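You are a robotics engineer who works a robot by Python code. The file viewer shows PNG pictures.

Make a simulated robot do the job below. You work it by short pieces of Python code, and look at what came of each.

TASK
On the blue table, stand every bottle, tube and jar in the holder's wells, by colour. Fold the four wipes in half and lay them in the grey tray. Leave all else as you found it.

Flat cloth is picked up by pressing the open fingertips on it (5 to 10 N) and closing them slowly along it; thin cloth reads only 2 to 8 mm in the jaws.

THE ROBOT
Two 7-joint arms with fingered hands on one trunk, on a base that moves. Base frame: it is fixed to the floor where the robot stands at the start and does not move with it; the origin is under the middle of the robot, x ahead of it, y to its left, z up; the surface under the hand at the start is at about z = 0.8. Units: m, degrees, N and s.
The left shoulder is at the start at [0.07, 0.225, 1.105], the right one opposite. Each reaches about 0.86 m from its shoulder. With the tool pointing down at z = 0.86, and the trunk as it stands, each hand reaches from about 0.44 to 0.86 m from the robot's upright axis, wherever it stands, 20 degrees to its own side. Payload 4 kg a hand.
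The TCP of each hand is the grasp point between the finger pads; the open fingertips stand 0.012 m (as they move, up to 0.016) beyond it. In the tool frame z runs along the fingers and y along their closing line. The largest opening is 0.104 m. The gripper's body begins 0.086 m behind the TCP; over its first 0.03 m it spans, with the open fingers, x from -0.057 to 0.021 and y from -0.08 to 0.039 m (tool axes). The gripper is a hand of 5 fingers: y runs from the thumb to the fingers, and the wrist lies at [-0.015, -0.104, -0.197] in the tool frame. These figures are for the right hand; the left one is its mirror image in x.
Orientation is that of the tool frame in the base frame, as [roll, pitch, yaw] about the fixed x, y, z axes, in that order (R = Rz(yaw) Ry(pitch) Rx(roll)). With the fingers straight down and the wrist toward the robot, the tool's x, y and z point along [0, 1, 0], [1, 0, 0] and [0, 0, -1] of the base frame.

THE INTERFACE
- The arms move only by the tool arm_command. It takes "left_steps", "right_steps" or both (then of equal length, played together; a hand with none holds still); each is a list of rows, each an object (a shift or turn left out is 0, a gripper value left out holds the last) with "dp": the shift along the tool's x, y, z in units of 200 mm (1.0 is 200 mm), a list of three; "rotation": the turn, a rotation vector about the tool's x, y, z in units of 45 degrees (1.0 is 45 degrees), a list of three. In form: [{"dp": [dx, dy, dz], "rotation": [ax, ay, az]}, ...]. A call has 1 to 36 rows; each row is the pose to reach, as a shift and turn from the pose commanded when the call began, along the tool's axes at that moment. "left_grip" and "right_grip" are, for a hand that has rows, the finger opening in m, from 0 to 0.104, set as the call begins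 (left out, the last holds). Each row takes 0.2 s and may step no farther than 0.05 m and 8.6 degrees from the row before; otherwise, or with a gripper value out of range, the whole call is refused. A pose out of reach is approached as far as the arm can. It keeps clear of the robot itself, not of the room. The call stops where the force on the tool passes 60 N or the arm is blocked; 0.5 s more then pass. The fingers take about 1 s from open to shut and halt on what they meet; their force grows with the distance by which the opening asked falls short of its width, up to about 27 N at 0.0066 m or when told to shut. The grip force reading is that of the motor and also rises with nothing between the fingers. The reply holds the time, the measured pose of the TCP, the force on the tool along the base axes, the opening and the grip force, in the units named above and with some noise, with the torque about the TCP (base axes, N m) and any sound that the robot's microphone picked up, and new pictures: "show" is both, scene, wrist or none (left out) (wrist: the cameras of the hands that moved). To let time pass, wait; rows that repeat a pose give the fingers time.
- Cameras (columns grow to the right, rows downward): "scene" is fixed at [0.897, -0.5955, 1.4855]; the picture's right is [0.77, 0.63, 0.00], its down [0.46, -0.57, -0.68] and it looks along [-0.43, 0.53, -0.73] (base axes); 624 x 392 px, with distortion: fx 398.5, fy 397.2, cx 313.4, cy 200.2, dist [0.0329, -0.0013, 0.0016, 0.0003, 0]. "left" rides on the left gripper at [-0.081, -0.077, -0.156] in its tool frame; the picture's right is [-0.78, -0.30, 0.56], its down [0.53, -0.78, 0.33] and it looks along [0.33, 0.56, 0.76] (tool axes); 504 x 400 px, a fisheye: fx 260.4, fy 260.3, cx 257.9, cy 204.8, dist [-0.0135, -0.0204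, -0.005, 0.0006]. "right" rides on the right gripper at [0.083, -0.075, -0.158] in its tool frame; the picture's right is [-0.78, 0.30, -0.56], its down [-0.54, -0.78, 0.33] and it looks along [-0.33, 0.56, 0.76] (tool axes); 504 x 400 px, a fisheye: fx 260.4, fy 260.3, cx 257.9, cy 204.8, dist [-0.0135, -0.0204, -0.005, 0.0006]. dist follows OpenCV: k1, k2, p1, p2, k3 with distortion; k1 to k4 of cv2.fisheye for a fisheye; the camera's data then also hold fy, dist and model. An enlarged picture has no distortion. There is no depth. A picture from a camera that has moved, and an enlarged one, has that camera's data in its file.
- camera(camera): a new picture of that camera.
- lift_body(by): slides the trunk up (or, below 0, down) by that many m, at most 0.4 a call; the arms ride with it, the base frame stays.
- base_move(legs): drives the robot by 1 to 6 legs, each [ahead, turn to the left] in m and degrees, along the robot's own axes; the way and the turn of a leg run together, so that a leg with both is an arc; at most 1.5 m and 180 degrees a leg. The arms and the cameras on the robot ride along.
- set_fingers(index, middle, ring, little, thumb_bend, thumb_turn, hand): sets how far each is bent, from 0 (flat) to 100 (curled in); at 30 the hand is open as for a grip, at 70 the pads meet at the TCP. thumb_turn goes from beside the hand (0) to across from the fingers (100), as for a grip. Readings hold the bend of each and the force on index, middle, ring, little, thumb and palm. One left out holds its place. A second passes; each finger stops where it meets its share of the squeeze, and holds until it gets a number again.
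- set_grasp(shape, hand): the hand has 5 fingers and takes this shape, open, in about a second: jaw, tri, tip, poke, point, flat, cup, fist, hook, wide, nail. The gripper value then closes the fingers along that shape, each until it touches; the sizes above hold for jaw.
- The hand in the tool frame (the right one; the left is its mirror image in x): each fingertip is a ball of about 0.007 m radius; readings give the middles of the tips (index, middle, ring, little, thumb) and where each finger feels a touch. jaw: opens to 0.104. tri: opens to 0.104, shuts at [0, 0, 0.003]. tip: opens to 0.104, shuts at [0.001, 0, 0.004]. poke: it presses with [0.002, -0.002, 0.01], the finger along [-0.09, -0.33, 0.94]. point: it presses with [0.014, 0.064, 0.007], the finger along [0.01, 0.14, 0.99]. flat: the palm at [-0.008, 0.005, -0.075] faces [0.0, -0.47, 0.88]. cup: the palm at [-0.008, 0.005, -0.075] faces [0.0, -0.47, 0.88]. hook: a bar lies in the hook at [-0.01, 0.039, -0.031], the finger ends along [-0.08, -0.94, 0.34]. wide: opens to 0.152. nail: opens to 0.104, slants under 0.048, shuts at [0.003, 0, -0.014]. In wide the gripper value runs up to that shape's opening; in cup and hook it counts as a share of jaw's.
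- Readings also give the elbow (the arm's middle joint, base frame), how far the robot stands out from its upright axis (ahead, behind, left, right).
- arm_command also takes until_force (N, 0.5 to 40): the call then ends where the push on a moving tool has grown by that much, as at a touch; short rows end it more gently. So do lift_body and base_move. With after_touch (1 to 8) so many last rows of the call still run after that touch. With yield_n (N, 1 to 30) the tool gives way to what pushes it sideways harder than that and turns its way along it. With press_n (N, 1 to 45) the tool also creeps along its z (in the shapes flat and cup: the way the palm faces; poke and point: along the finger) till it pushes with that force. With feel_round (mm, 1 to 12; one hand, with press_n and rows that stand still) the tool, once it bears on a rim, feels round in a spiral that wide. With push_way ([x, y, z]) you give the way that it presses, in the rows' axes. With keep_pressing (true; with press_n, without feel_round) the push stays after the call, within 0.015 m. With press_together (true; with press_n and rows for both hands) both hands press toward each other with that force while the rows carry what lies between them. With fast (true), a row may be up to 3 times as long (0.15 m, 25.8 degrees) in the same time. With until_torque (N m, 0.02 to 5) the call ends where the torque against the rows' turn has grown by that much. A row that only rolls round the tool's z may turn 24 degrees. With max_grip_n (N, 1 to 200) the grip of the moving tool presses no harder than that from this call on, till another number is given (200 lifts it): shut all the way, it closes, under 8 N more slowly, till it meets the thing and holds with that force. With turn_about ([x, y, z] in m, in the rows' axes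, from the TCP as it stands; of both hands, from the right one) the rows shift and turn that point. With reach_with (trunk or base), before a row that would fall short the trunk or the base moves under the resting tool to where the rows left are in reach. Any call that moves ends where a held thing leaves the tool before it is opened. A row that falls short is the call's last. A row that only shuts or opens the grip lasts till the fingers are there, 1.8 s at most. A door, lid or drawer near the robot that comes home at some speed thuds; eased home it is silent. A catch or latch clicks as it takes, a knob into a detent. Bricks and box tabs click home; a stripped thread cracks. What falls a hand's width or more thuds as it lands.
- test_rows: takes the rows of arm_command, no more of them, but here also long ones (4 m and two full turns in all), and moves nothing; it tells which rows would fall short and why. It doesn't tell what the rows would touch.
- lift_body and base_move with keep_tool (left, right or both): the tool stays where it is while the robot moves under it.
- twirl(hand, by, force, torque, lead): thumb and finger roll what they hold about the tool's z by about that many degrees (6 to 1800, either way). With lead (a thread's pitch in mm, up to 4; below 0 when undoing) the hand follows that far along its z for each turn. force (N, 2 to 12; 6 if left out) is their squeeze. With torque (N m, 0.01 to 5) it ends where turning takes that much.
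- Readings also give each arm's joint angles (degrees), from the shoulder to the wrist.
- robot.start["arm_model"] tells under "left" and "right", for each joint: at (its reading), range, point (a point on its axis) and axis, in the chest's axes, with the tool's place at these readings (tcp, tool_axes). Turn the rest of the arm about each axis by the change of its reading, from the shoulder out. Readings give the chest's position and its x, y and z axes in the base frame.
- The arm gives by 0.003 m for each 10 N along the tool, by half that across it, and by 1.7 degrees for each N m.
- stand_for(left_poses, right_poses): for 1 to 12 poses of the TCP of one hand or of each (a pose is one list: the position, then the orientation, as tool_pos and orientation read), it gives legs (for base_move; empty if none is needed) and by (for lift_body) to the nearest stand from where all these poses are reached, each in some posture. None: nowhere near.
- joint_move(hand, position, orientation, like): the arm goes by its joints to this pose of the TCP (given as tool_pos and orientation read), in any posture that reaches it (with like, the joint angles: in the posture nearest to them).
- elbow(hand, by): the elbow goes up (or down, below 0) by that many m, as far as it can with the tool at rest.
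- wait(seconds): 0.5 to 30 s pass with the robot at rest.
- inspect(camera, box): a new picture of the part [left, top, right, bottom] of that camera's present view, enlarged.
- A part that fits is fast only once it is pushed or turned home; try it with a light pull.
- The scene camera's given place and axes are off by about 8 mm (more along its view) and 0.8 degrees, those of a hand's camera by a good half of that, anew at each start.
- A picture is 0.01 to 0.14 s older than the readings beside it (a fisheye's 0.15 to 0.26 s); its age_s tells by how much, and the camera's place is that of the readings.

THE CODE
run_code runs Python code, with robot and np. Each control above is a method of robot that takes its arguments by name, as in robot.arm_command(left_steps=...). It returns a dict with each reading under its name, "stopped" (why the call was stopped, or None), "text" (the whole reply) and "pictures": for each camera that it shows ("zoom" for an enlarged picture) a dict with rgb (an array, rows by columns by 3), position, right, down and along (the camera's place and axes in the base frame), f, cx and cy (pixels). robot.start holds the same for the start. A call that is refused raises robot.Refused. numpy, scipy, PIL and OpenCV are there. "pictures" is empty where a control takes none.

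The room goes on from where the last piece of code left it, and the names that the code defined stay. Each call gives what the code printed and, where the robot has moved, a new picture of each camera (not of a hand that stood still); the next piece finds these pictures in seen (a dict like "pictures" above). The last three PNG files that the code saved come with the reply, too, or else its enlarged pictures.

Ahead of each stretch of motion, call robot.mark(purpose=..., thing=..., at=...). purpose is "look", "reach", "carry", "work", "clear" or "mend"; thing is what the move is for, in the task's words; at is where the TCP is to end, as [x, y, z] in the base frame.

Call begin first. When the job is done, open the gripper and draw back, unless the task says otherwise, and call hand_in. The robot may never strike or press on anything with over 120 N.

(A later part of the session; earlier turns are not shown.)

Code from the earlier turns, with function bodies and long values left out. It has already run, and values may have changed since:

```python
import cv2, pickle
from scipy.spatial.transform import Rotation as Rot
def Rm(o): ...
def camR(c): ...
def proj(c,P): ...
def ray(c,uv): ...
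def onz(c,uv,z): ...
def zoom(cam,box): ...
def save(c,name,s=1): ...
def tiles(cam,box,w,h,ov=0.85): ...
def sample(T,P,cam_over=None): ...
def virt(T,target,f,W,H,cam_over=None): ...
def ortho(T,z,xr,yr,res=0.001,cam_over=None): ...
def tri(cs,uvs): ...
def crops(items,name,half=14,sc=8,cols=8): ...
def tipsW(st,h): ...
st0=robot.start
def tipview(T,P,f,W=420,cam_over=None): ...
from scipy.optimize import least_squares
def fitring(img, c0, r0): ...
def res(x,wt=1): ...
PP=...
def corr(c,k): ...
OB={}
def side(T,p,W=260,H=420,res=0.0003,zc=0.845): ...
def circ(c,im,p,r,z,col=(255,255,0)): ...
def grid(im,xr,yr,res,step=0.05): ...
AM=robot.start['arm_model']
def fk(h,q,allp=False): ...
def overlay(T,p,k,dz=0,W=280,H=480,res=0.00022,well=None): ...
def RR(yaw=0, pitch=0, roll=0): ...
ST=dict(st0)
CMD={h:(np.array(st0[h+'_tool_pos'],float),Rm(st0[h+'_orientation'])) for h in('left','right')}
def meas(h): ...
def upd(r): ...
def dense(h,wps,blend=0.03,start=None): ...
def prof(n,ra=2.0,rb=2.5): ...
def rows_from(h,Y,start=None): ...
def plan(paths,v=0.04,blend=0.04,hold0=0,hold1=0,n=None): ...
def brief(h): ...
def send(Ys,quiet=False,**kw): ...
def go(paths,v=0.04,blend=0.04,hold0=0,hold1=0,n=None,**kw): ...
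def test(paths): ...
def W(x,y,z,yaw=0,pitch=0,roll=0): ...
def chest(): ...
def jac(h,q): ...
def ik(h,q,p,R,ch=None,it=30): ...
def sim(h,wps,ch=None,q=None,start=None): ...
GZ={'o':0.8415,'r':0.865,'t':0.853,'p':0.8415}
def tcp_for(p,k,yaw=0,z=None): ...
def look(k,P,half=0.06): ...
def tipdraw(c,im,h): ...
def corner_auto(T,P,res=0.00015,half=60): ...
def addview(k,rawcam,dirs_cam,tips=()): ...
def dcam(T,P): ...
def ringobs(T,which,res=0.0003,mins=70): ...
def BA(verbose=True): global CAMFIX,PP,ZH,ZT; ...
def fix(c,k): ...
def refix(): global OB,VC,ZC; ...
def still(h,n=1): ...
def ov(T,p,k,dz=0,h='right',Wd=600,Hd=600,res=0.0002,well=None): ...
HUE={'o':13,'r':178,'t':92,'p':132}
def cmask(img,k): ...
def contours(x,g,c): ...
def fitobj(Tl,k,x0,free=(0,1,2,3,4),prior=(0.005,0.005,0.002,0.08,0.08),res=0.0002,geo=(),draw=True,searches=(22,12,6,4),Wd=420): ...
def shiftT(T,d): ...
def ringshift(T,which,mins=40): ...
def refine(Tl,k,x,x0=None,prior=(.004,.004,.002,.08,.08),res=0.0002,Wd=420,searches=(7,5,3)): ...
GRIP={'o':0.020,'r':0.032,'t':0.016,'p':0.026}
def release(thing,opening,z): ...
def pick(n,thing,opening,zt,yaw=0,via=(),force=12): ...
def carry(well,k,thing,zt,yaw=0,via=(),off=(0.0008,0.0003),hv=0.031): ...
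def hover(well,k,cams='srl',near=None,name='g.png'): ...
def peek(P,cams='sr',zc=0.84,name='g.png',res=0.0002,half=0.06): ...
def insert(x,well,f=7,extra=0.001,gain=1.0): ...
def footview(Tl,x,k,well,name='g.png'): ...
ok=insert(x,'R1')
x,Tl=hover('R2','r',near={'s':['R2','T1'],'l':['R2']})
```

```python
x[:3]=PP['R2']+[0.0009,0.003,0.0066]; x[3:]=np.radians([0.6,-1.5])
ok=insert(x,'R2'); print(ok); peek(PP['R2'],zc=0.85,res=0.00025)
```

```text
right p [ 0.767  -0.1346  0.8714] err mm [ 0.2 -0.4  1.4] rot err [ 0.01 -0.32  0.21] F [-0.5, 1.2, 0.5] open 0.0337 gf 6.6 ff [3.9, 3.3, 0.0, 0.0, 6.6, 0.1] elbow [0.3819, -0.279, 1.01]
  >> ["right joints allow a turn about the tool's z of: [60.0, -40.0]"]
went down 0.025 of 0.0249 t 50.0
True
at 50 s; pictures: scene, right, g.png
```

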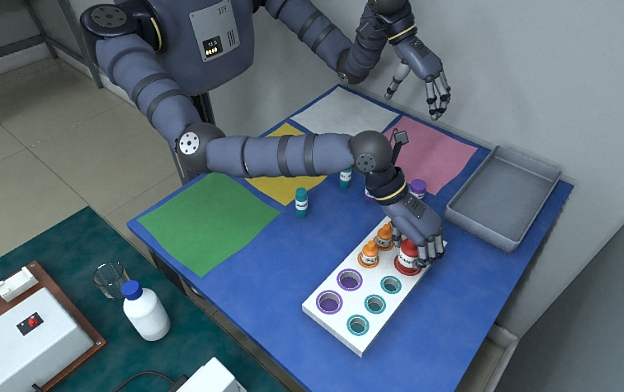

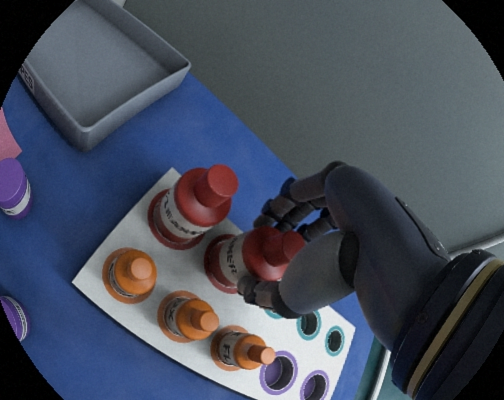

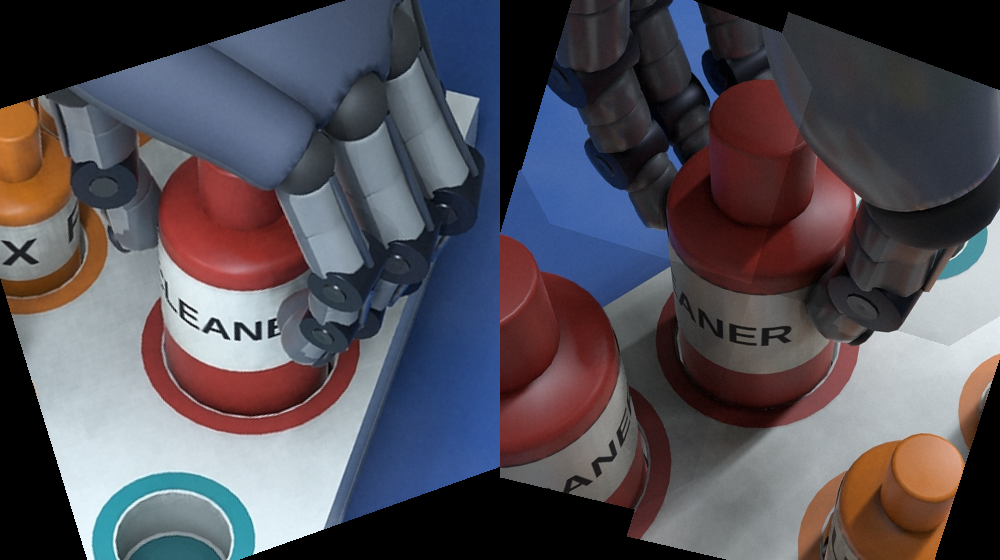

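```python
LOG=[]
_upd=upd
def upd(r):
    _upd(r); LOG.append({k:r[k] for k in r if k!='pictures' and k!='text'}); return r
LOG.append({k:ST[k] for k in ST if k!='pictures' and k!='text'})
GRIP.update(t=0.012,p=0.022)
release('red bottle',0.058,0.927)
OB['tC'][:2]=[0.5082,-0.1522]
pick('tC','teal tube',0.052,0.92,yaw=5)
carry('T1','t','teal tube',0.94,yaw=3,off=(0.0,-0.0003))
x,Tl=hover('T1','t',near={'s':['T1','T2'],'l':['T1','T2']}); footview(Tl,x,'t','T1','g2.png')
```

```text
>> ["right joints allow a turn about the tool's z of: [60.0, -40.0]"]
right p [ 0.5075 -0.1501  0.8529] err mm [ 0.5 -0.3 -0.1] rot err [ 0.21 -0.08 -0.  ] F [-1.5, 1.2, 0.3] open 0.0518 gf 0.1 ff [0.0, 0.0, 0.0, 0.0, 0.0, 0.1] elbow [0.265, -0.425, 0.93]
  >> ["right joints allow a turn about the tool's z of: [30.0, -220.0]"]
right p [ 0.5073 -0.1499  0.853 ] err mm [ 0.3 -0.1  0. ] rot err [ 0.21 -0.08 -0.  ] F [-0.8, 1.3, 0.4] open 0.0188 gf 12.3 ff [6.0, 4.5, 0.0, 0.0, 10.5, 0.0] elbow [0.265, -0.425, 0.93]
  >> ["right joints allow a turn about the tool's z of: [30.0, -220.0]"]
[[0.0069, 0.0153, 0.0036], [-0.0108, 0.0161, 0.0042], [-0.0281, 0.0103, 0.0011], [-0.0419, 0.0124, -0.012], [0.0011, -0.0175, 0.0021]]
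right p [ 0.767  -0.1956  0.8843] err mm [-0.2 -0.1  0.3] rot err [ 0.11 -0.09 -0.  ] F [-1.1, -0.4, -0.3] open 0.0175 gf 11.4 ff [5.7, 4.7, 0.1, 0.0, 10.0, 0.1] elbow [0.375, -0.313, 1.015]
  >> ["right joints allow a turn about the tool's z of: [60.0, -40.0]"]
T1 [-0.1 -0.1] r 19.9 91 | T2 [-0.1 -0. ] r 19.9 120 | 
T1 [-1.6 -0.3] r 20.0 91 | 
T1 [0.  0.1] r 19.5 91 | T2 [-0.2  0.4] r 19.5 120 | 
coarse [-2.5  1.  10.1] [ 4.2 -1.8] [23, 44, 39]
foot-well mm [ 0.6 -0.3  9.6] tilt deg [ 1.6 -0.6] [33, 31, 23] in hand [-2.5  1.6 52. ]
at 59 s; pictures: scene, right, g.png, g2.png
```

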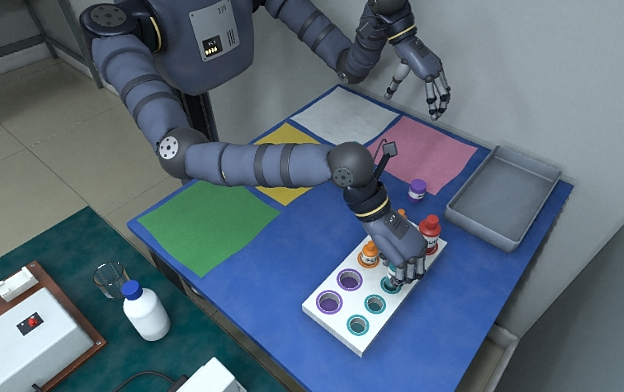

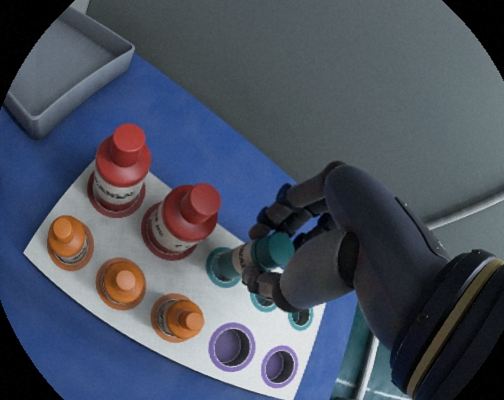

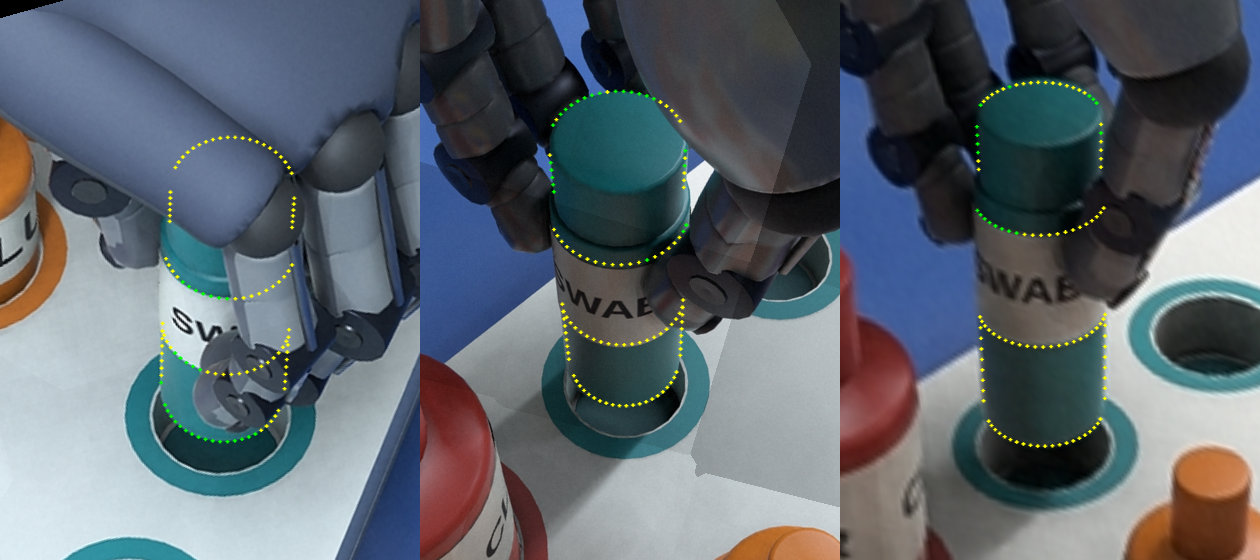

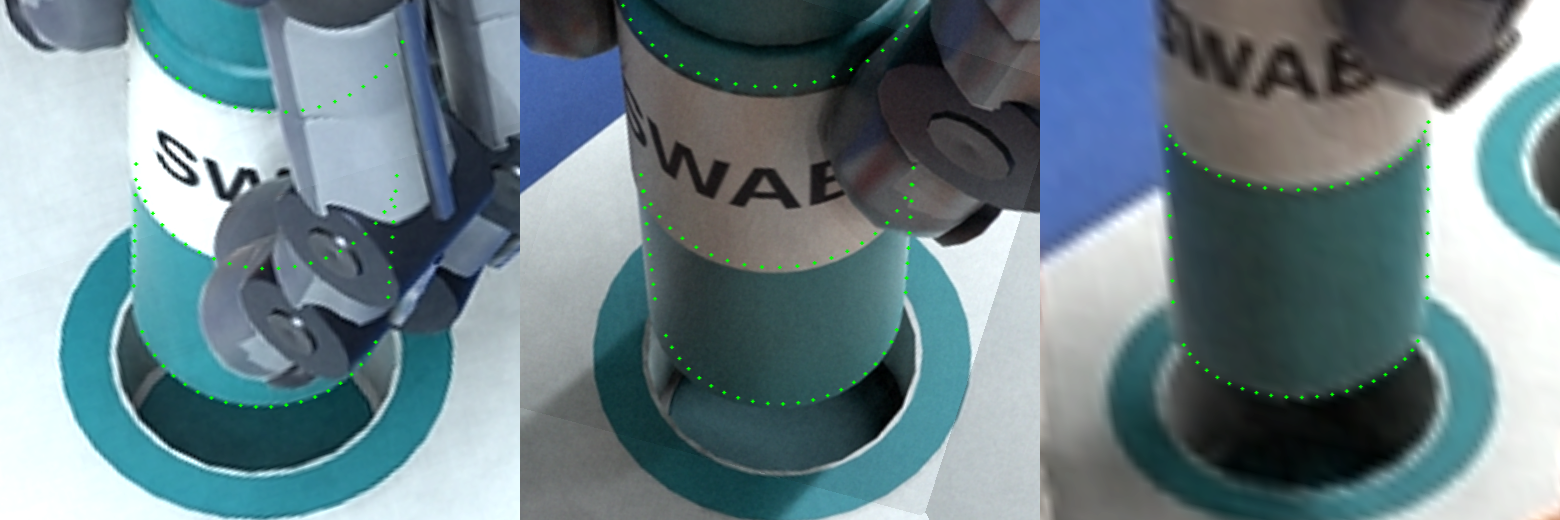

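```python
def cmask(img,k):
    hsv=cv2.cvtColor(img,cv2.COLOR_RGB2HSV).astype(np.float32); H,S,Vv=hsv[...,0],hsv[...,1],hsv[...,2]
    dh=np.abs((H-HUE[k]+90)%180-90); w={'o':13,'r':14,'t':12,'p':13}[k]; s0={'o':95,'r':100,'t':65,'p':60}[k]
    sg=lambda x:1/(1+np.exp(-np.clip(x,-20,20)))
    return cv2.GaussianBlur((sg((w-dh)/1.5)*sg((S-s0)/10)*sg((Vv-22)/4)).astype(np.float32),(0,0),1.0)
x[:3]=PP['T1']+[0.0007,0.0,0.0095]; x[3:]=np.radians([1.5,-0.6])
ok=insert(x,'T1'); print(ok); peek(PP['T1'],zc=0.845,res=0.00022)
for l in LOG: print(l['right_tool_pos'],l['right_joint angles'],l['right_elbow'])
```

```text
right p [ 0.7656 -0.1949  0.858 ] err mm [0.5 0.  2.9] rot err [0.07 0.07 0.01] F [0.3, -0.1, 3.8] open 0.0175 gf 12.0 ff [5.7, 5.0, 0.1, 0.1, 10.4, 0.1] elbow [0.369, -0.316, 0.999]
  >> ["right joints allow a turn about the tool's z of: [60.0, -40.0]"]
went down 0.0263 of 0.0278 t 60.5
True
[0.767, -0.1346, 0.8714] [70.7, 12.1, -48.8, 49.8, 37.9, -67.7, 18.4] [0.3819, -0.279, 1.01]
[0.7667, -0.134, 0.9275] [76.2, 12.3, -49.4, 50.3, 40.8, -72.6, 18.4] [0.3889, -0.281, 1.04]
[0.5075, -0.1501, 0.8529] [45.0, 39.9, -47.6, 122.7, 34.0, -92.8, 52.0] [0.265, -0.425, 0.93]
[0.5073, -0.1499, 0.853] [45.0, 39.9, -47.6, 122.7, 34.1, -92.8, 52.0] [0.265, -0.425, 0.93]
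[0.767, -0.1956, 0.8843] [71.0, 18.1, -47.5, 51.7, 40.4, -69.3, 19.3] [0.375, -0.313, 1.015]
[0.7656, -0.1949, 0.858] [67.9, 18.6, -48.0, 53.3, 38.2, -66.2, 20.7] [0.369, -0.316, 0.999]
at 61 s; pictures: scene, right, g.png
```

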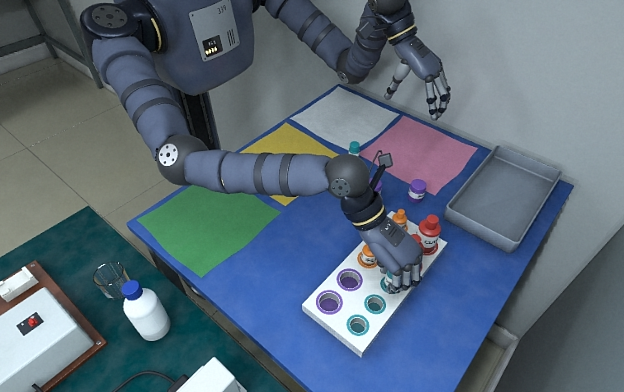

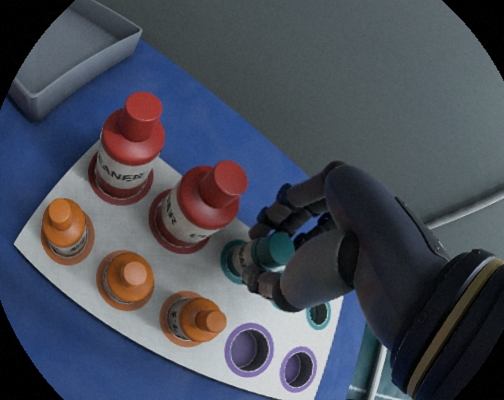

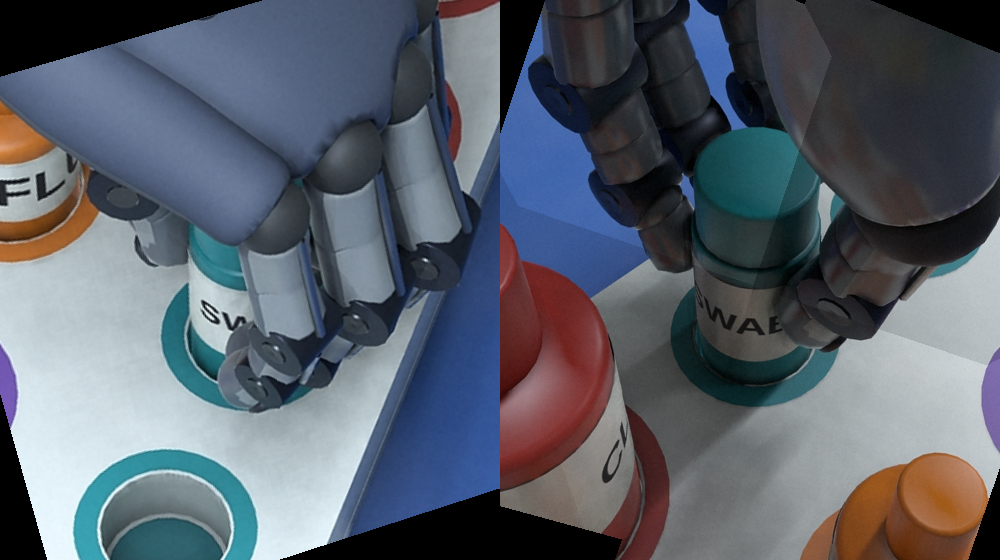

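```python
def swivel(h,q):
    pts=fk(h,q,True)[2]; s,e,w=pts[1],pts[3],pts[5]; a=(w-s)/np.linalg.norm(w-s)
    d=np.array([0,0,-1.]); d-=a*(d@a); d/=np.linalg.norm(d); o=np.cross(a,d)*(1 if h=='left' else -1); v=e-s
    return np.degrees(np.arctan2(v@o,v@d))
seq=[(st0['right_joint angles']),[35.5,49.5,-37.7,124.9,35.9,-88.6,49.6]]+[l['right_joint angles'] for l in LOG]
cp,cR=chest()
def fkw(h,q):
    P,R=fk(h,q); u,s,vt=np.linalg.svd(R); return cp+cR@P,cR@u@vt
for a,b in zip(seq[:-1],seq[1:]):
    import io,contextlib
    with contextlib.redirect_stdout(io.StringIO()): q=sim('right',[fkw('right',b)],q=a,start=fkw('right',a))
    print('swivel from %.1f actual %.1f minnorm %.1f'%(swivel('right',a),swivel('right',b),swivel('right',q)))
print('left swivel',swivel('left',ST['left_joint angles']))
# wall: base line of the wall in scene picture, and corner
a=virt([fix(t,'s') for t in tiles('scene',[200,0,624,392],208,130)],[0.6,0.36,0.75],1100,1400,1100); save(a,'wall.png'); WV=a
b=virt([fix(t,'l') for t in tiles('left',[0,0,300,400],168,168)],[0.7,0.36,0.9],400,1200,1000); save(b,'wall2.png'); WL=b
```

```text
swivel from 47.0 actual 59.6 minnorm 53.1
swivel from 59.6 actual 49.2 minnorm 47.3
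swivel from 49.2 actual 50.4 minnorm 48.7
swivel from 50.4 actual 57.1 minnorm 57.8
swivel from 57.1 actual 57.1 minnorm 57.1
swivel from 57.1 actual 50.0 minnorm 49.9
swivel from 50.0 actual 50.5 minnorm 50.9
left swivel 22.652173799179664
at 61 s; pictures: wall.png, wall2.png
```

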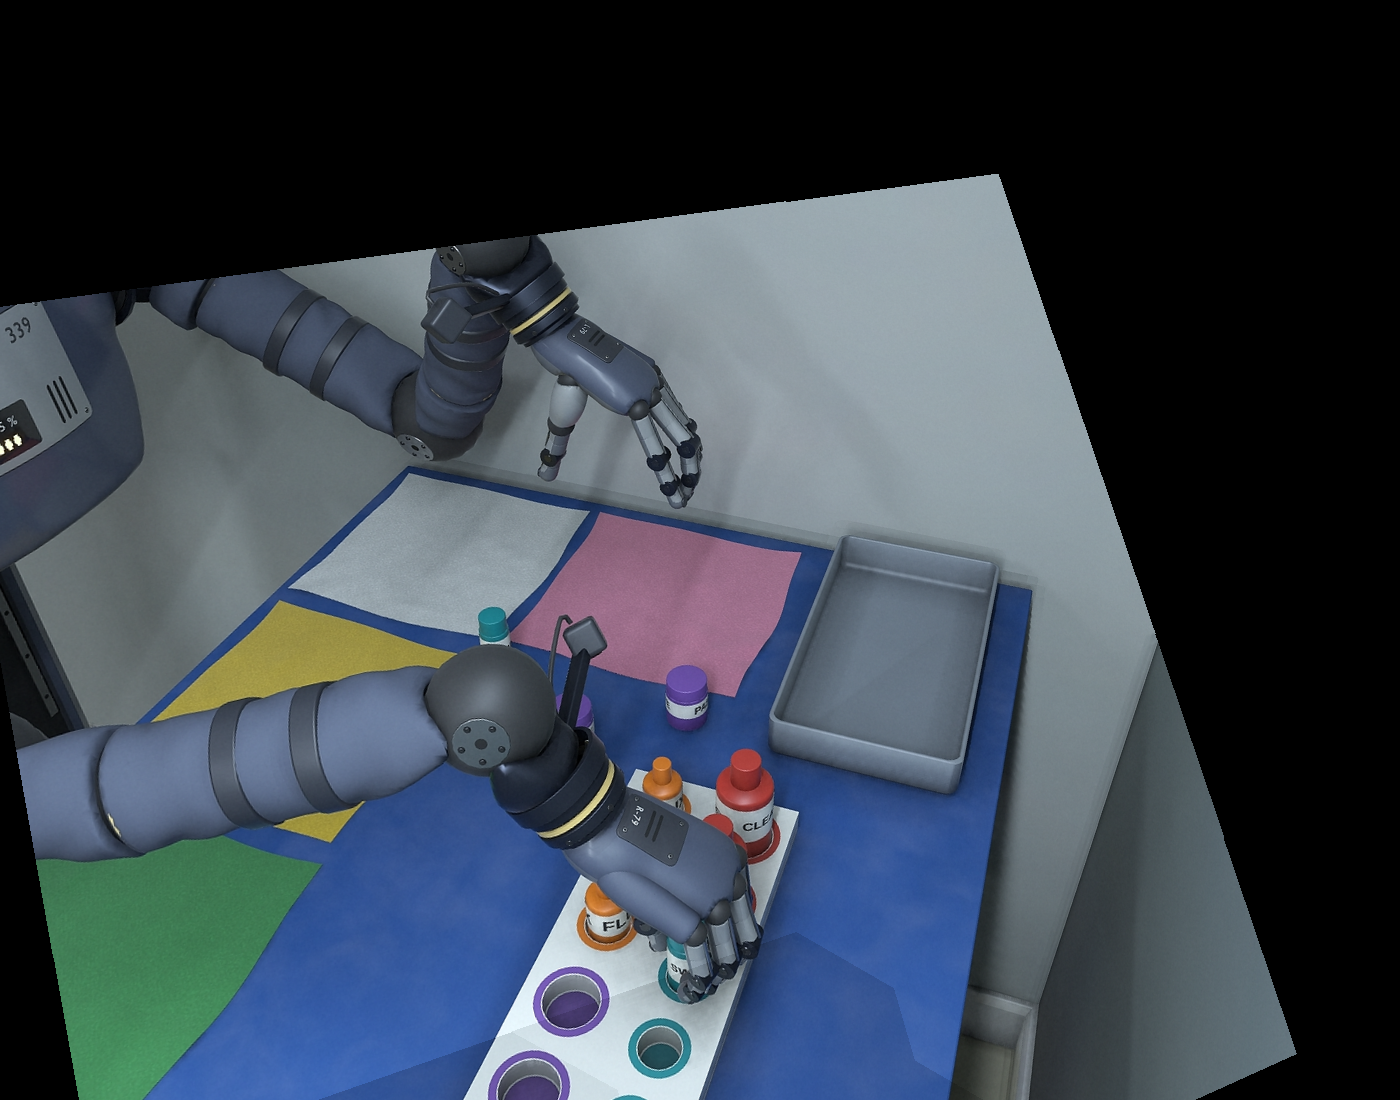

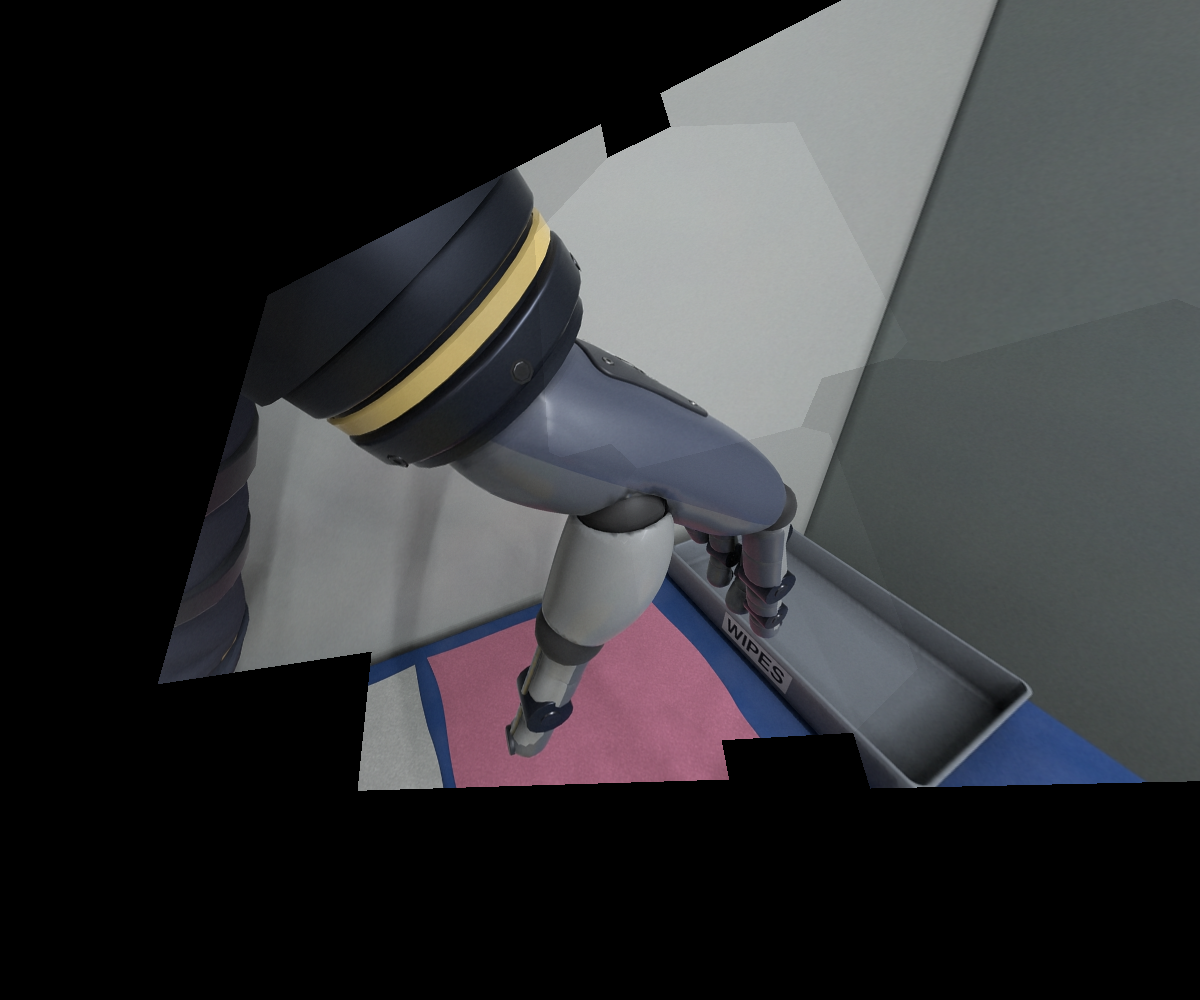

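```python
L=[(WV['position'],d) for d in ray(WV,[(1157,642),(1042,998)])]+[(WL['position'],d) for d in ray(WL,[(997,2),(809,527)])]
def isect(a,b):
    t=np.linalg.solve(np.c_[a[1][:2],-b[1][:2]],b[0][:2]-a[0][:2]); return a[0][:2]+t[0]*a[1][:2]
for a in L[:2]:
    for b in L[2:]: print(isect(a,b))
Tc=[fix(t,'s') for t in tiles('scene',[0,0,400,392],208,130)]
c=virt(Tc,[0.1,-0.1,0.8],1400,1300,1200); im=c['rgb'].copy()
def line(c,im,a,b,col):
    uv=proj(c,np.linspace(a,b,20)); cv2.polylines(im,[uv.astype(np.int32)],False,col,1,cv2.LINE_AA)
for xx,col in((0,(255,0,0)),(0.1,(0,255,0)),(0.2,(255,255,0))):
    line(c,im,[xx,0,0.3],[xx,0,1.25],col)
    for z in np.arange(0.5,1.21,0.1):
        line(c,im,[xx,-0.1,z],[xx,0.1,z],col); u=proj(c,[xx,0.1,z])[0]; cv2.putText(im,'%.1f'%z,(int(u[0]),int(u[1])),0,0.45,col,1)
save(im,'chest.png'); CV=c
```

```text
[1.0916 0.3447]
[1.091  0.3415]
[1.0922 0.345 ]
[1.0915 0.3418]
at 61 s; pictures: chest.png
```

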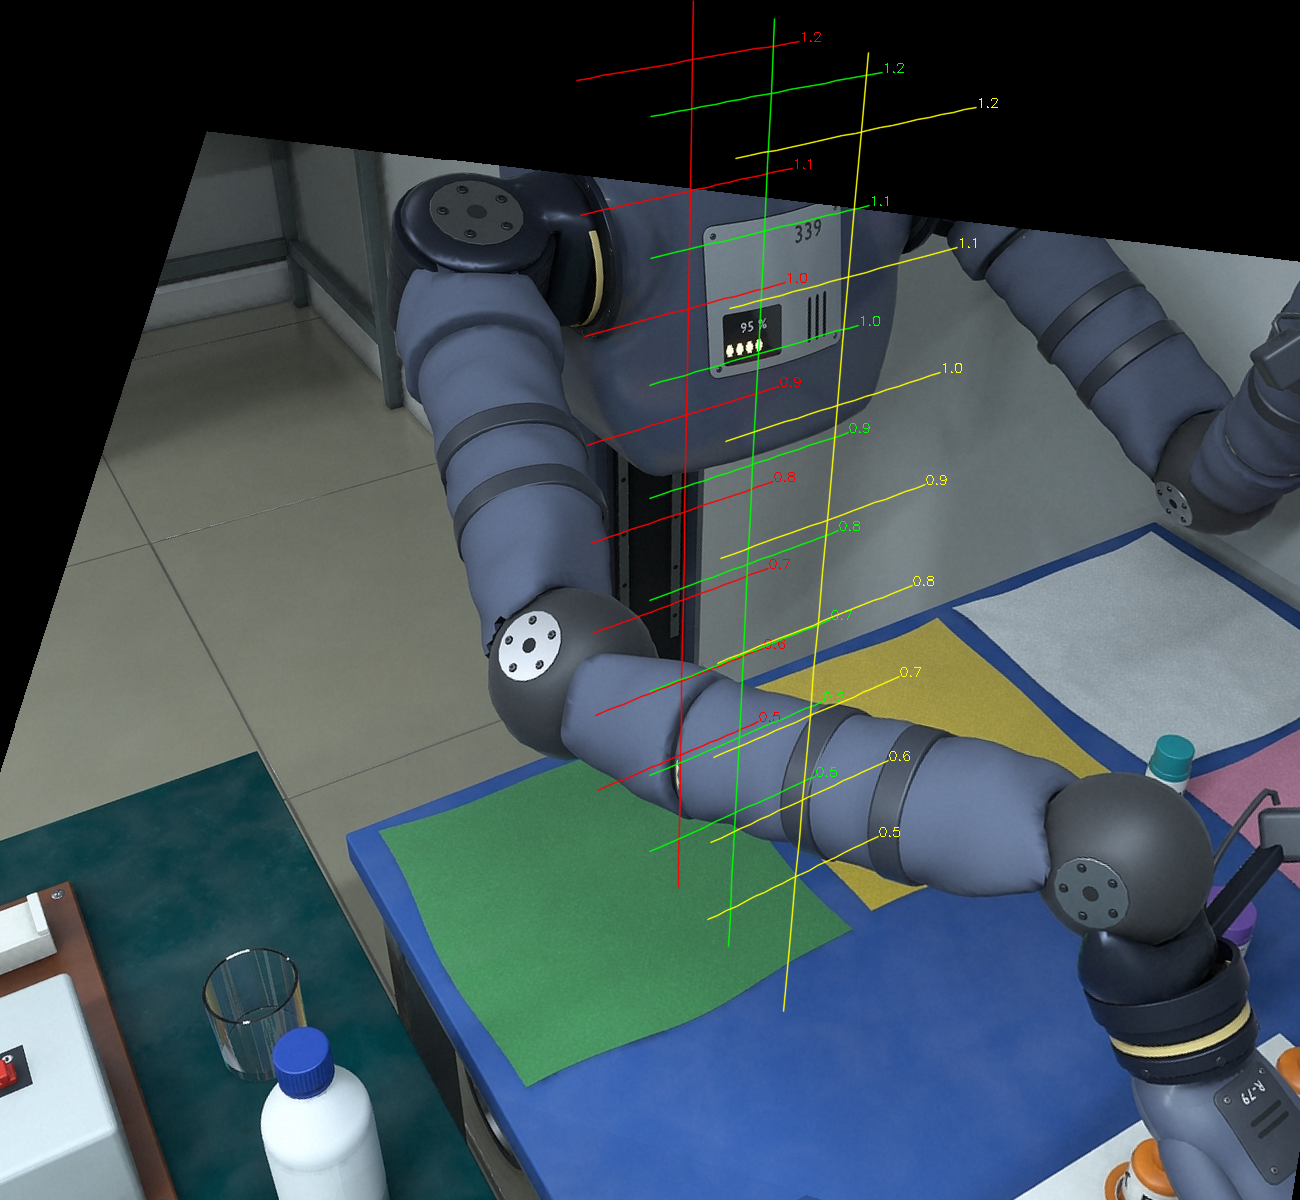

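```python
def P6(w): return list(map(float,w[0]))+Rot.from_matrix(w[1]).as_euler('xyz',degrees=True).round(2).tolist()
sets={'tray':([W(.895,.252,.96,5,25),W(.805,.252,.82,5,3)],[W(.895,.084,.96,25,25),W(.805,.084,.82,25,3)]),
'pink':([W(.607,.283,.812,5)],[W(.607,.113,.812,25)]),
'white':([W(.364,.29,.812,5)],[W(.364,.12,.812,25)]),
'yellow':([W(.357,.04,.812,-10)],[W(.357,-.13,.812,12)]),
'green':([W(.353,-.21,.812,-25)],[W(.353,-.38,.812,-5)])}
for n,(a,b) in sets.items():
    r=robot.stand_for(left_poses=[P6(w) for w in a],right_poses=[P6(w) for w in b]); print(n,r['text'])
def family(h,w,ch,sws=range(-30,91,10)):
    out=[]
    for sw in sws:
        cp_,cR_=ch; s=cp_+cR_@np.array([0.07,0.225 if h=='left' else -0.225,0]); sx=1 if h=='left' else -1
        wr=w[0]+w[1]@np.array([0.015*sx,-0.104,-0.197]); D=np.linalg.norm(wr-s)
        if D>0.638: return 'far %.3f'%D
        def rs(q):
            P,R=fk(h,q); return np.r_[(cp_+cR_@P-w[0])*100,Rot.from_matrix(cR_@R@w[1].T).as_rotvec()*20,(swivel(h,q)-sw)/10]
        rg=np.array(AM[h]['range']); f=least_squares(rs,[30,20,-30,90,20,-60,30],bounds=(rg[:,0],rg[:,1]),max_nfev=60)
        if f.cost<0.01:
            pts=fk(h,f.x,True)[2]; seg=np.r_[np.linspace(pts[1],pts[3],12)[4:],np.linspace(pts[3],pts[5],12)]
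            dch=np.linalg.norm(np.maximum(0,np.maximum(np.array([-0.1,-0.13,-0.185])-seg,seg-np.array([0.12,0.13,0.15]))),axis=1).min()
            out.append('sw%d q%s elb%s ch%.2f'%(sw,f.x.round(0).astype(int).tolist(),(cp_+cR_@pts[3]).round(2).tolist(),dch))
    return '\n   '.join(out)
def CH(b,dz,yaw=0,y=0): return (np.array([b,y,1.105+dz]),Rot.from_euler('z',yaw,degrees=True).as_matrix())
for n,dz in(('white',.3),('green',.3)):
    for h,w in zip(('left','right'),sets[n]): print(n,h,'\n  ',family(h,w[0],CH(.09,dz),range(-15,91,15)))
```

```text
tray legs: [[0.225, 0.0]]
by: 0.0
pink legs: [[0.075, 0.0]]
by: 0.0
white legs: []
by: 0.1
yellow legs: []
by: 0.1
green legs: []
by: 0.0
white left 
   sw0 q[-29, -19, 31, 107, 27, -43, -45] elb[0.02, 0.13, 1.12] ch0.03
   sw15 q[-34, -8, 20, 107, 22, -38, -28] elb[-0.01, 0.18, 1.12] ch0.07
   sw30 q[-37, 3, 10, 107, 14, -34, -8] elb[-0.02, 0.24, 1.13] ch0.10
   sw45 q[-38, 14, 1, 107, 3, -32, 15] elb[-0.02, 0.31, 1.14] ch0.13
   sw60 q[-37, 26, -9, 107, -8, -32, 38] elb[-0.01, 0.37, 1.16] ch0.15
   sw75 q[-34, 37, -20, 107, -17, -35, 60] elb[0.03, 0.42, 1.17] ch0.17
   sw90 q[-27, 48, -34, 107, -24, -40, 79] elb[0.07, 0.46, 1.19] ch0.18
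white right 
   sw-15 q[-10, -2, -57, 84, -34, -51, 43] elb[0.12, -0.2, 1.08] ch0.08
   sw0 q[-1, 2, -68, 84, -30, -56, 54] elb[0.16, -0.22, 1.07] ch0.09
   sw15 q[8, 5, -80, 84, -24, -61, 65] elb[0.21, -0.23, 1.08] ch0.10
   sw30 q[18, 6, -92, 84, -18, -65, 76] elb[0.26, -0.24, 1.09] ch0.10
   sw45 q[28, 4, -105, 84, -12, -68, 87] elb[0.31, -0.23, 1.11] ch0.10
   sw60 q[37, 1, -116, 84, -5, -69, 97] elb[0.35, -0.21, 1.14] ch0.09
   sw75 q[45, -4, -128, 84, 2, -69, 109] elb[0.38, -0.18, 1.17] ch0.09
   sw90 q[52, -11, -138, 84, 9, -68, 120] elb[0.41, -0.15, 1.2] ch0.08
green left 
   sw-15 q[-4, -15, -63, 67, -40, -53, 54] elb[0.15, 0.12, 1.09] ch0.03
   sw0 q[3, -12, -74, 67, -33, -58, 62] elb[0.18, 0.14, 1.09] ch0.04
   sw15 q[11, -11, -85, 67, -25, -62, 71] elb[0.22, 0.14, 1.09] ch0.05
   sw30 q[20, -11, -96, 67, -16, -65, 79] elb[0.26, 0.14, 1.1] ch0.05
   sw45 q[27, -12, -108, 67, -8, -67, 89] elb[0.3, 0.14, 1.12] ch0.05
   sw60 q[35, -16, -118, 67, 1, -67, 98] elb[0.33, 0.12, 1.14] ch0.05
   sw75 q[42, -20, -129, 67, 10, -66, 107] elb[0.35, 0.1, 1.17] ch0.05
green right 
   sw0 q[-12, -21, 59, 102, 35, -60, -70] elb[0.1, -0.12, 1.1] ch0.03
   sw15 q[-21, -14, 46, 102, 38, -53, -58] elb[0.05, -0.16, 1.1] ch0.05
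   sw30 q[-29, -5, 35, 101, 39, -46, -46] elb[0.02, -0.21, 1.11] ch0.08
   sw45 q[-34, 4, 25, 101, 38, -38, -32] elb[-0.01, -0.26, 1.12] ch0.11
   sw60 q[-38, 15, 16, 101, 33, -31, -15] elb[-0.02, -0.31, 1.14] ch0.13
   sw75 q[-41, 26, 7, 101, 22, -26, 8] elb[-0.02, -0.37, 1.17] ch0.15
   sw90 q[-41, 37, -3, 101, 5, -23, 36] elb[0.0, -0.42, 1.19] ch0.17
at 61 s; pictures: scene
```

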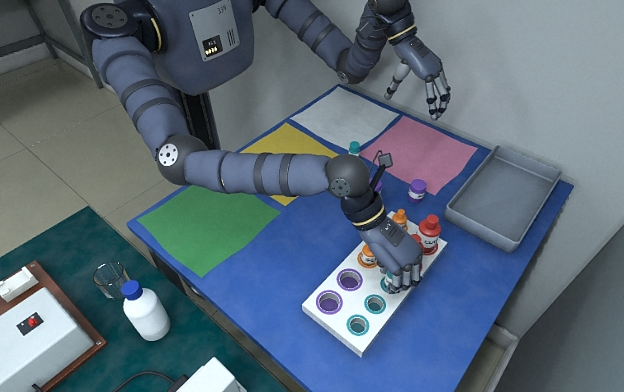

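```python
def wall(x): return 0.343+(1.09-x)*0.0227
def sim2(h,steps,q=None,cur=None,ch=None,verbose=True):
    q=np.array(ST[h+'_joint angles'] if q is None else q,float); cur=cur or CMD[h]; ch=ch or chest()
    for s in steps:
        if s[0] is None:  # ride with trunk/base
            d=np.array(s[1]); ch=(ch[0]+d,ch[1]); cur=(cur[0]+d,cur[1]); continue
        if isinstance(s[0],str):  # set swivel
            def rs(qq):
                P,R=fk(h,qq); return np.r_[(ch[0]+ch[1]@P-cur[0])*100,Rot.from_matrix(ch[1]@R@cur[1].T).as_rotvec()*20,(swivel(h,qq)-s[1])/10]
            q=least_squares(rs,q).x; continue
        u,Y=dense(h,[s],start=cur); em=0; cw=9; cz=9; cc=9; lim=999; rg=np.array(AM[h]['range'])
        for y in list(Y[25::25])+[Y[-1]]:
            q,e,pts=ik(h,q,y[:3],cur[1]@Rot.from_rotvec(y[3:]).as_matrix(),ch); em=max(em,e)
            cw=min(cw,wall(pts[3,0])-pts[3,1]-0.048,wall(pts[5,0])-pts[5,1]-0.038); cz=min(cz,pts[3,2]-0.048-0.8)
            pl=(pts-ch[0])@ch[1]; seg=np.r_[np.linspace(pl[1],pl[3],12)[4:],np.linspace(pl[3],pl[5],12)]
            cc=min(cc,np.linalg.norm(np.maximum(0,np.maximum(np.array([-0.1,-0.13,-0.185])-seg,seg-np.array([0.12,0.13,0.15]))),axis=1).min()-0.045)
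            lim=min(lim,np.minimum(q-rg[:,0],rg[:,1]-q).min())
        cur=s
        if verbose: print(s[0].round(3),'q',q.round(0).astype(int),'sw %.0f'%swivel(h,q),'e %.3f'%em,'elb',pts[3].round(2),'wall %.3f tab %.3f chest %.3f lim %.0f'%(cw,cz,cc,lim))
    return q,cur,ch
for park in (W(.70,.235,1.0,8,12),W(.66,.235,1.02,8,25)):
  print('park'); 
  tray=[W(.89,.252,.97,5,25),W(.89,.252,.91,5,20),W(.805,.252,.82,5,3),W(.79,.25,.92,5,10)]
  sim2('left',[park,(None,(.09,0,.1)),W(.607,.283,.9,8),W(.607,.283,.812,8),W(.607,.283,.96,8,5)]+tray+[W(.5,.27,.92,5,15),(None,(0,0,.2)),W(.364,.29,.9,8),W(.364,.29,.812,8),W(.38,.28,.96,8),W(.55,.26,1.17,5,25),(None,(0,0,-.2))]+tray)
```

```text
park
[0.7   0.235 1.   ] q [ 58  16 -17  87  12 -93  21] sw 23 e 0.000 elb [0.35 0.31 0.95] wall 0.003 tab 0.091 chest 0.077 lim 3
[0.607 0.283 0.9  ] q [ 15  27  -7 118  17 -93  24] sw 29 e 0.000 elb [0.26 0.37 0.93] wall -0.058 tab 0.078 chest 0.092 lim 18
[0.607 0.283 0.812] q [  7  25  -9 110  13 -78  24] sw 30 e 0.000 elb [0.22 0.36 0.91] wall -0.055 tab 0.063 chest 0.100 lim 26
[0.607 0.283 0.96 ] q [ 20  28  -5 124  18 -99  25] sw 28 e 0.000 elb [0.28 0.38 0.94] wall -0.063 tab 0.066 chest 0.101 lim 16
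[0.89  0.252 0.97 ] q [ 50  14 -18  65   6 -51  19] sw 22 e 0.000 elb [0.42 0.3  1.01] wall -0.058 tab 0.092 chest 0.084 lim 20
[0.89  0.252 0.91 ] q [ 50  12 -18  56   7 -47  18] sw 22 e 0.000 elb [0.42 0.29 1.01] wall 0.017 tab 0.163 chest 0.081 lim 35
[0.805 0.252 0.82 ] q [ 41  14 -18  63  12 -61  16] sw 24 e 0.000 elb [0.38 0.3  0.98] wall 0.011 tab 0.127 chest 0.081 lim 36
[0.79 0.25 0.92] q [ 39  18 -17  83  11 -72  19] sw 24 e 0.000 elb [0.37 0.32 0.97] wall -0.008 tab 0.124 chest 0.083 lim 38
[0.5  0.27 0.92] q [-14  30   1 144   9 -78  28] sw 35 e 0.006 elb [0.11 0.39 0.92] wall -0.077 tab 0.070 chest 0.089 lim 0
[0.364 0.29  0.9  ] q [-44  22   0 125  -1 -46  29] sw 51 e 0.003 elb [-0.04  0.35  1.17] wall -0.067 tab 0.278 chest 0.095 lim 0
[0.364 0.29  0.812] q [-38  18  -3 107  -5 -33  28] sw 48 e 0.000 elb [-0.02  0.33  1.15] wall -0.022 tab 0.298 chest 0.087 lim 24
[0.38 0.28 0.96] q [-42  24   1 136   2 -58  28] sw 44 e 0.000 elb [-0.03  0.36  1.17] wall -0.039 tab 0.304 chest 0.089 lim 8
[0.55 0.26 1.17] q [ -4  25  -1 144   5 -77  24] sw 27 e 0.003 elb [0.16 0.36 1.11] wall -0.051 tab 0.257 chest 0.099 lim 0
[0.89  0.252 0.97 ] q [ 49  12 -15  65   5 -51  16] sw 19 e 0.000 elb [0.42 0.29 1.01] wall -0.044 tab 0.057 chest 0.081 lim 5
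[0.89  0.252 0.91 ] q [ 49  11 -16  56   6 -47  16] sw 19 e 0.000 elb [0.42 0.28 1.01] wall 0.024 tab 0.161 chest 0.079 lim 34
[0.805 0.252 0.82 ] q [ 40  13 -15  63  11 -62  14] sw 21 e 0.000 elb [0.38 0.29 0.97] wall 0.019 tab 0.124 chest 0.079 lim 34
[0.79 0.25 0.92] q [ 39  16 -14  83  10 -72  17] sw 21 e 0.000 elb [0.37 0.31 0.97] wall 0.002 tab 0.120 chest 0.080 lim 37
park
[0.66  0.235 1.02 ] q [ 48  19 -17 107   8 -90  25] sw 25 e 0.000 elb [0.32 0.33 0.91] wall -0.017 tab 0.065 chest 0.078 lim 3
[0.607 0.283 0.9  ] q [ 16  27  -7 118  18 -93  25] sw 30 e 0.000 elb [0.26 0.38 0.93] wall -0.061 tab 0.080 chest 0.095 lim 20
[0.607 0.283 0.812] q [  7  26  -9 110  13 -78  25] sw 31 e 0.000 elb [0.22 0.37 0.91] wall -0.059 tab 0.065 chest 0.101 lim 26
[0.607 0.283 0.96 ] q [ 20  28  -6 124  19 -98  25] sw 29 e 0.000 elb [0.28 0.38 0.94] wall -0.067 tab 0.067 chest 0.102 lim 17
[0.89  0.252 0.97 ] q [ 50  14 -18  65   6 -51  19] sw 23 e 0.000 elb [0.42 0.3  1.01] wall -0.062 tab 0.094 chest 0.084 lim 20
[0.89  0.252 0.91 ] q [ 50  12 -19  56   7 -47  18] sw 23 e 0.000 elb [0.42 0.29 1.01] wall 0.015 tab 0.164 chest 0.082 lim 35
[0.805 0.252 0.82 ] q [ 41  15 -19  63  13 -61  17] sw 25 e 0.000 elb [0.38 0.3  0.98] wall 0.009 tab 0.128 chest 0.082 lim 36
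[0.79 0.25 0.92] q [ 39  18 -17  83  12 -72  19] sw 25 e 0.000 elb [0.37 0.32 0.97] wall -0.010 tab 0.125 chest 0.084 lim 39
[0.5  0.27 0.92] q [-14  31   0 144   9 -77  29] sw 36 e 0.006 elb [0.11 0.4  0.93] wall -0.082 tab 0.072 chest 0.090 lim 0
[0.364 0.29  0.9  ] q [-44  23   0 125  -1 -46  30] sw 52 e 0.003 elb [-0.04  0.35  1.17] wall -0.071 tab 0.281 chest 0.097 lim 0
[0.364 0.29  0.812] q [-38  19  -3 107  -5 -33  30] sw 49 e 0.000 elb [-0.02  0.33  1.15] wall -0.026 tab 0.299 chest 0.088 lim 24
[0.38 0.28 0.96] q [-42  25   1 136   2 -58  30] sw 45 e 0.000 elb [-0.02  0.36  1.17] wall -0.044 tab 0.305 chest 0.090 lim 8
[0.55 0.26 1.17] q [ -4  25  -1 144   5 -77  25] sw 28 e 0.003 elb [0.16 0.37 1.11] wall -0.055 tab 0.259 chest 0.101 lim 0
[0.89  0.252 0.97 ] q [ 49  12 -16  65   5 -51  17] sw 20 e 0.000 elb [0.42 0.29 1.01] wall -0.048 tab 0.059 chest 0.082 lim 5
[0.89  0.252 0.91 ] q [ 49  11 -16  56   6 -47  16] sw 20 e 0.000 elb [0.42 0.28 1.01] wall 0.022 tab 0.161 chest 0.079 lim 34
[0.805 0.252 0.82 ] q [ 40  13 -16  63  11 -62  15] sw 22 e 0.000 elb [0.38 0.29 0.97] wall 0.017 tab 0.125 chest 0.079 lim 35
[0.79 0.25 0.92] q [ 39  16 -15  83  10 -72  17] sw 22 e 0.000 elb [0.37 0.31 0.97] wall -0.000 tab 0.121 chest 0.081 lim 37
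at 61 s; pictures: none, as the robot has not moved
```

```python
GZ['p']=0.8405
OB['pB'][:2]=[0.6024,-0.0055]
release('teal tube',0.046,0.925)
pick('pB','purple jar',0.058,0.90,yaw=40,via=[(np.array([0.69,-0.14,0.925]),RR(15))])
carry('P1','p','purple jar',0.895,yaw=-4,via=[(np.array([0.625,-0.09,0.925]),RR(25)),(np.array([0.665,-0.215,0.92]),RR(2))],off=(0.0,-0.0003))
x,Tl=hover('P1','p',near={'s':['P1','P2'],'l':['P1','P2']}); footview(Tl,x,'p','P1','g2.png')
```

```text
>> ["right joints allow a turn about the tool's z of: [60.0, -40.0]"]
right p [ 0.6007 -0.0041  0.8407] err mm [ 0.5 -0.   0.2] rot err [ 0.22  0.05 -0.  ] F [0.5, 0.7, 0.6] open 0.0578 gf 0.0 ff [0.1, 0.1, 0.0, 0.0, 0.0, 0.1] elbow [0.343, -0.311, 0.939]
  >> ["right joints allow a turn about the tool's z of: [90.0, -90.0]"]
right p [ 0.6008 -0.004   0.8413] err mm [0.6 0.1 0.8] rot err [ 0.28 -0.02 -0.  ] F [0.1, 0.7, -0.5] open 0.0294 gf 12.2 ff [5.0, 1.8, 0.0, 0.0, 7.1, 0.0] elbow [0.343, -0.311, 0.939]
  >> ["right joints allow a turn about the tool's z of: [90.0, -90.0]"]
[[0.0059, 0.021, 0.0036], [-0.0103, 0.0213, 0.0036], [-0.0282, 0.017, 0.0006], [-0.0431, 0.019, -0.0119], [-0.0001, -0.022, 0.0015]]
right p [ 0.7008 -0.2366  0.8715] err mm [ 0.5 -0.6  0. ] rot err [-0.11 -0.09  0.1 ] F [1.0, 1.1, -0.8] open 0.0274 gf 11.6 ff [6.1, 3.9, 0.0, 0.0, 9.7, 0.1] elbow [0.332, -0.38, 0.9761]
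  >> ["right joints allow a turn about the tool's z of: [90.0, -80.0]"]
P1 [-0.   0.1] r 24.9 70 | P2 [-0.1  0.1] r 24.9 120 | 
P1 [-0.2 -0.9] r 25.0 77 | 
P1 [0.2 0.2] r 24.7 86 | P2 [0.1 0.2] r 24.7 65 | 
coarse [-1.4  1.4  9.4] [ 2.3 -3.5] [13, 67, 64]
foot-well mm [-1.2  1.2 11.1] tilt deg [ 1.3 -0.7] [7, 83, 73] in hand [-0.5 -1.2 37.6]
at 69 s; pictures: scene, right, g.png, g2.png
```

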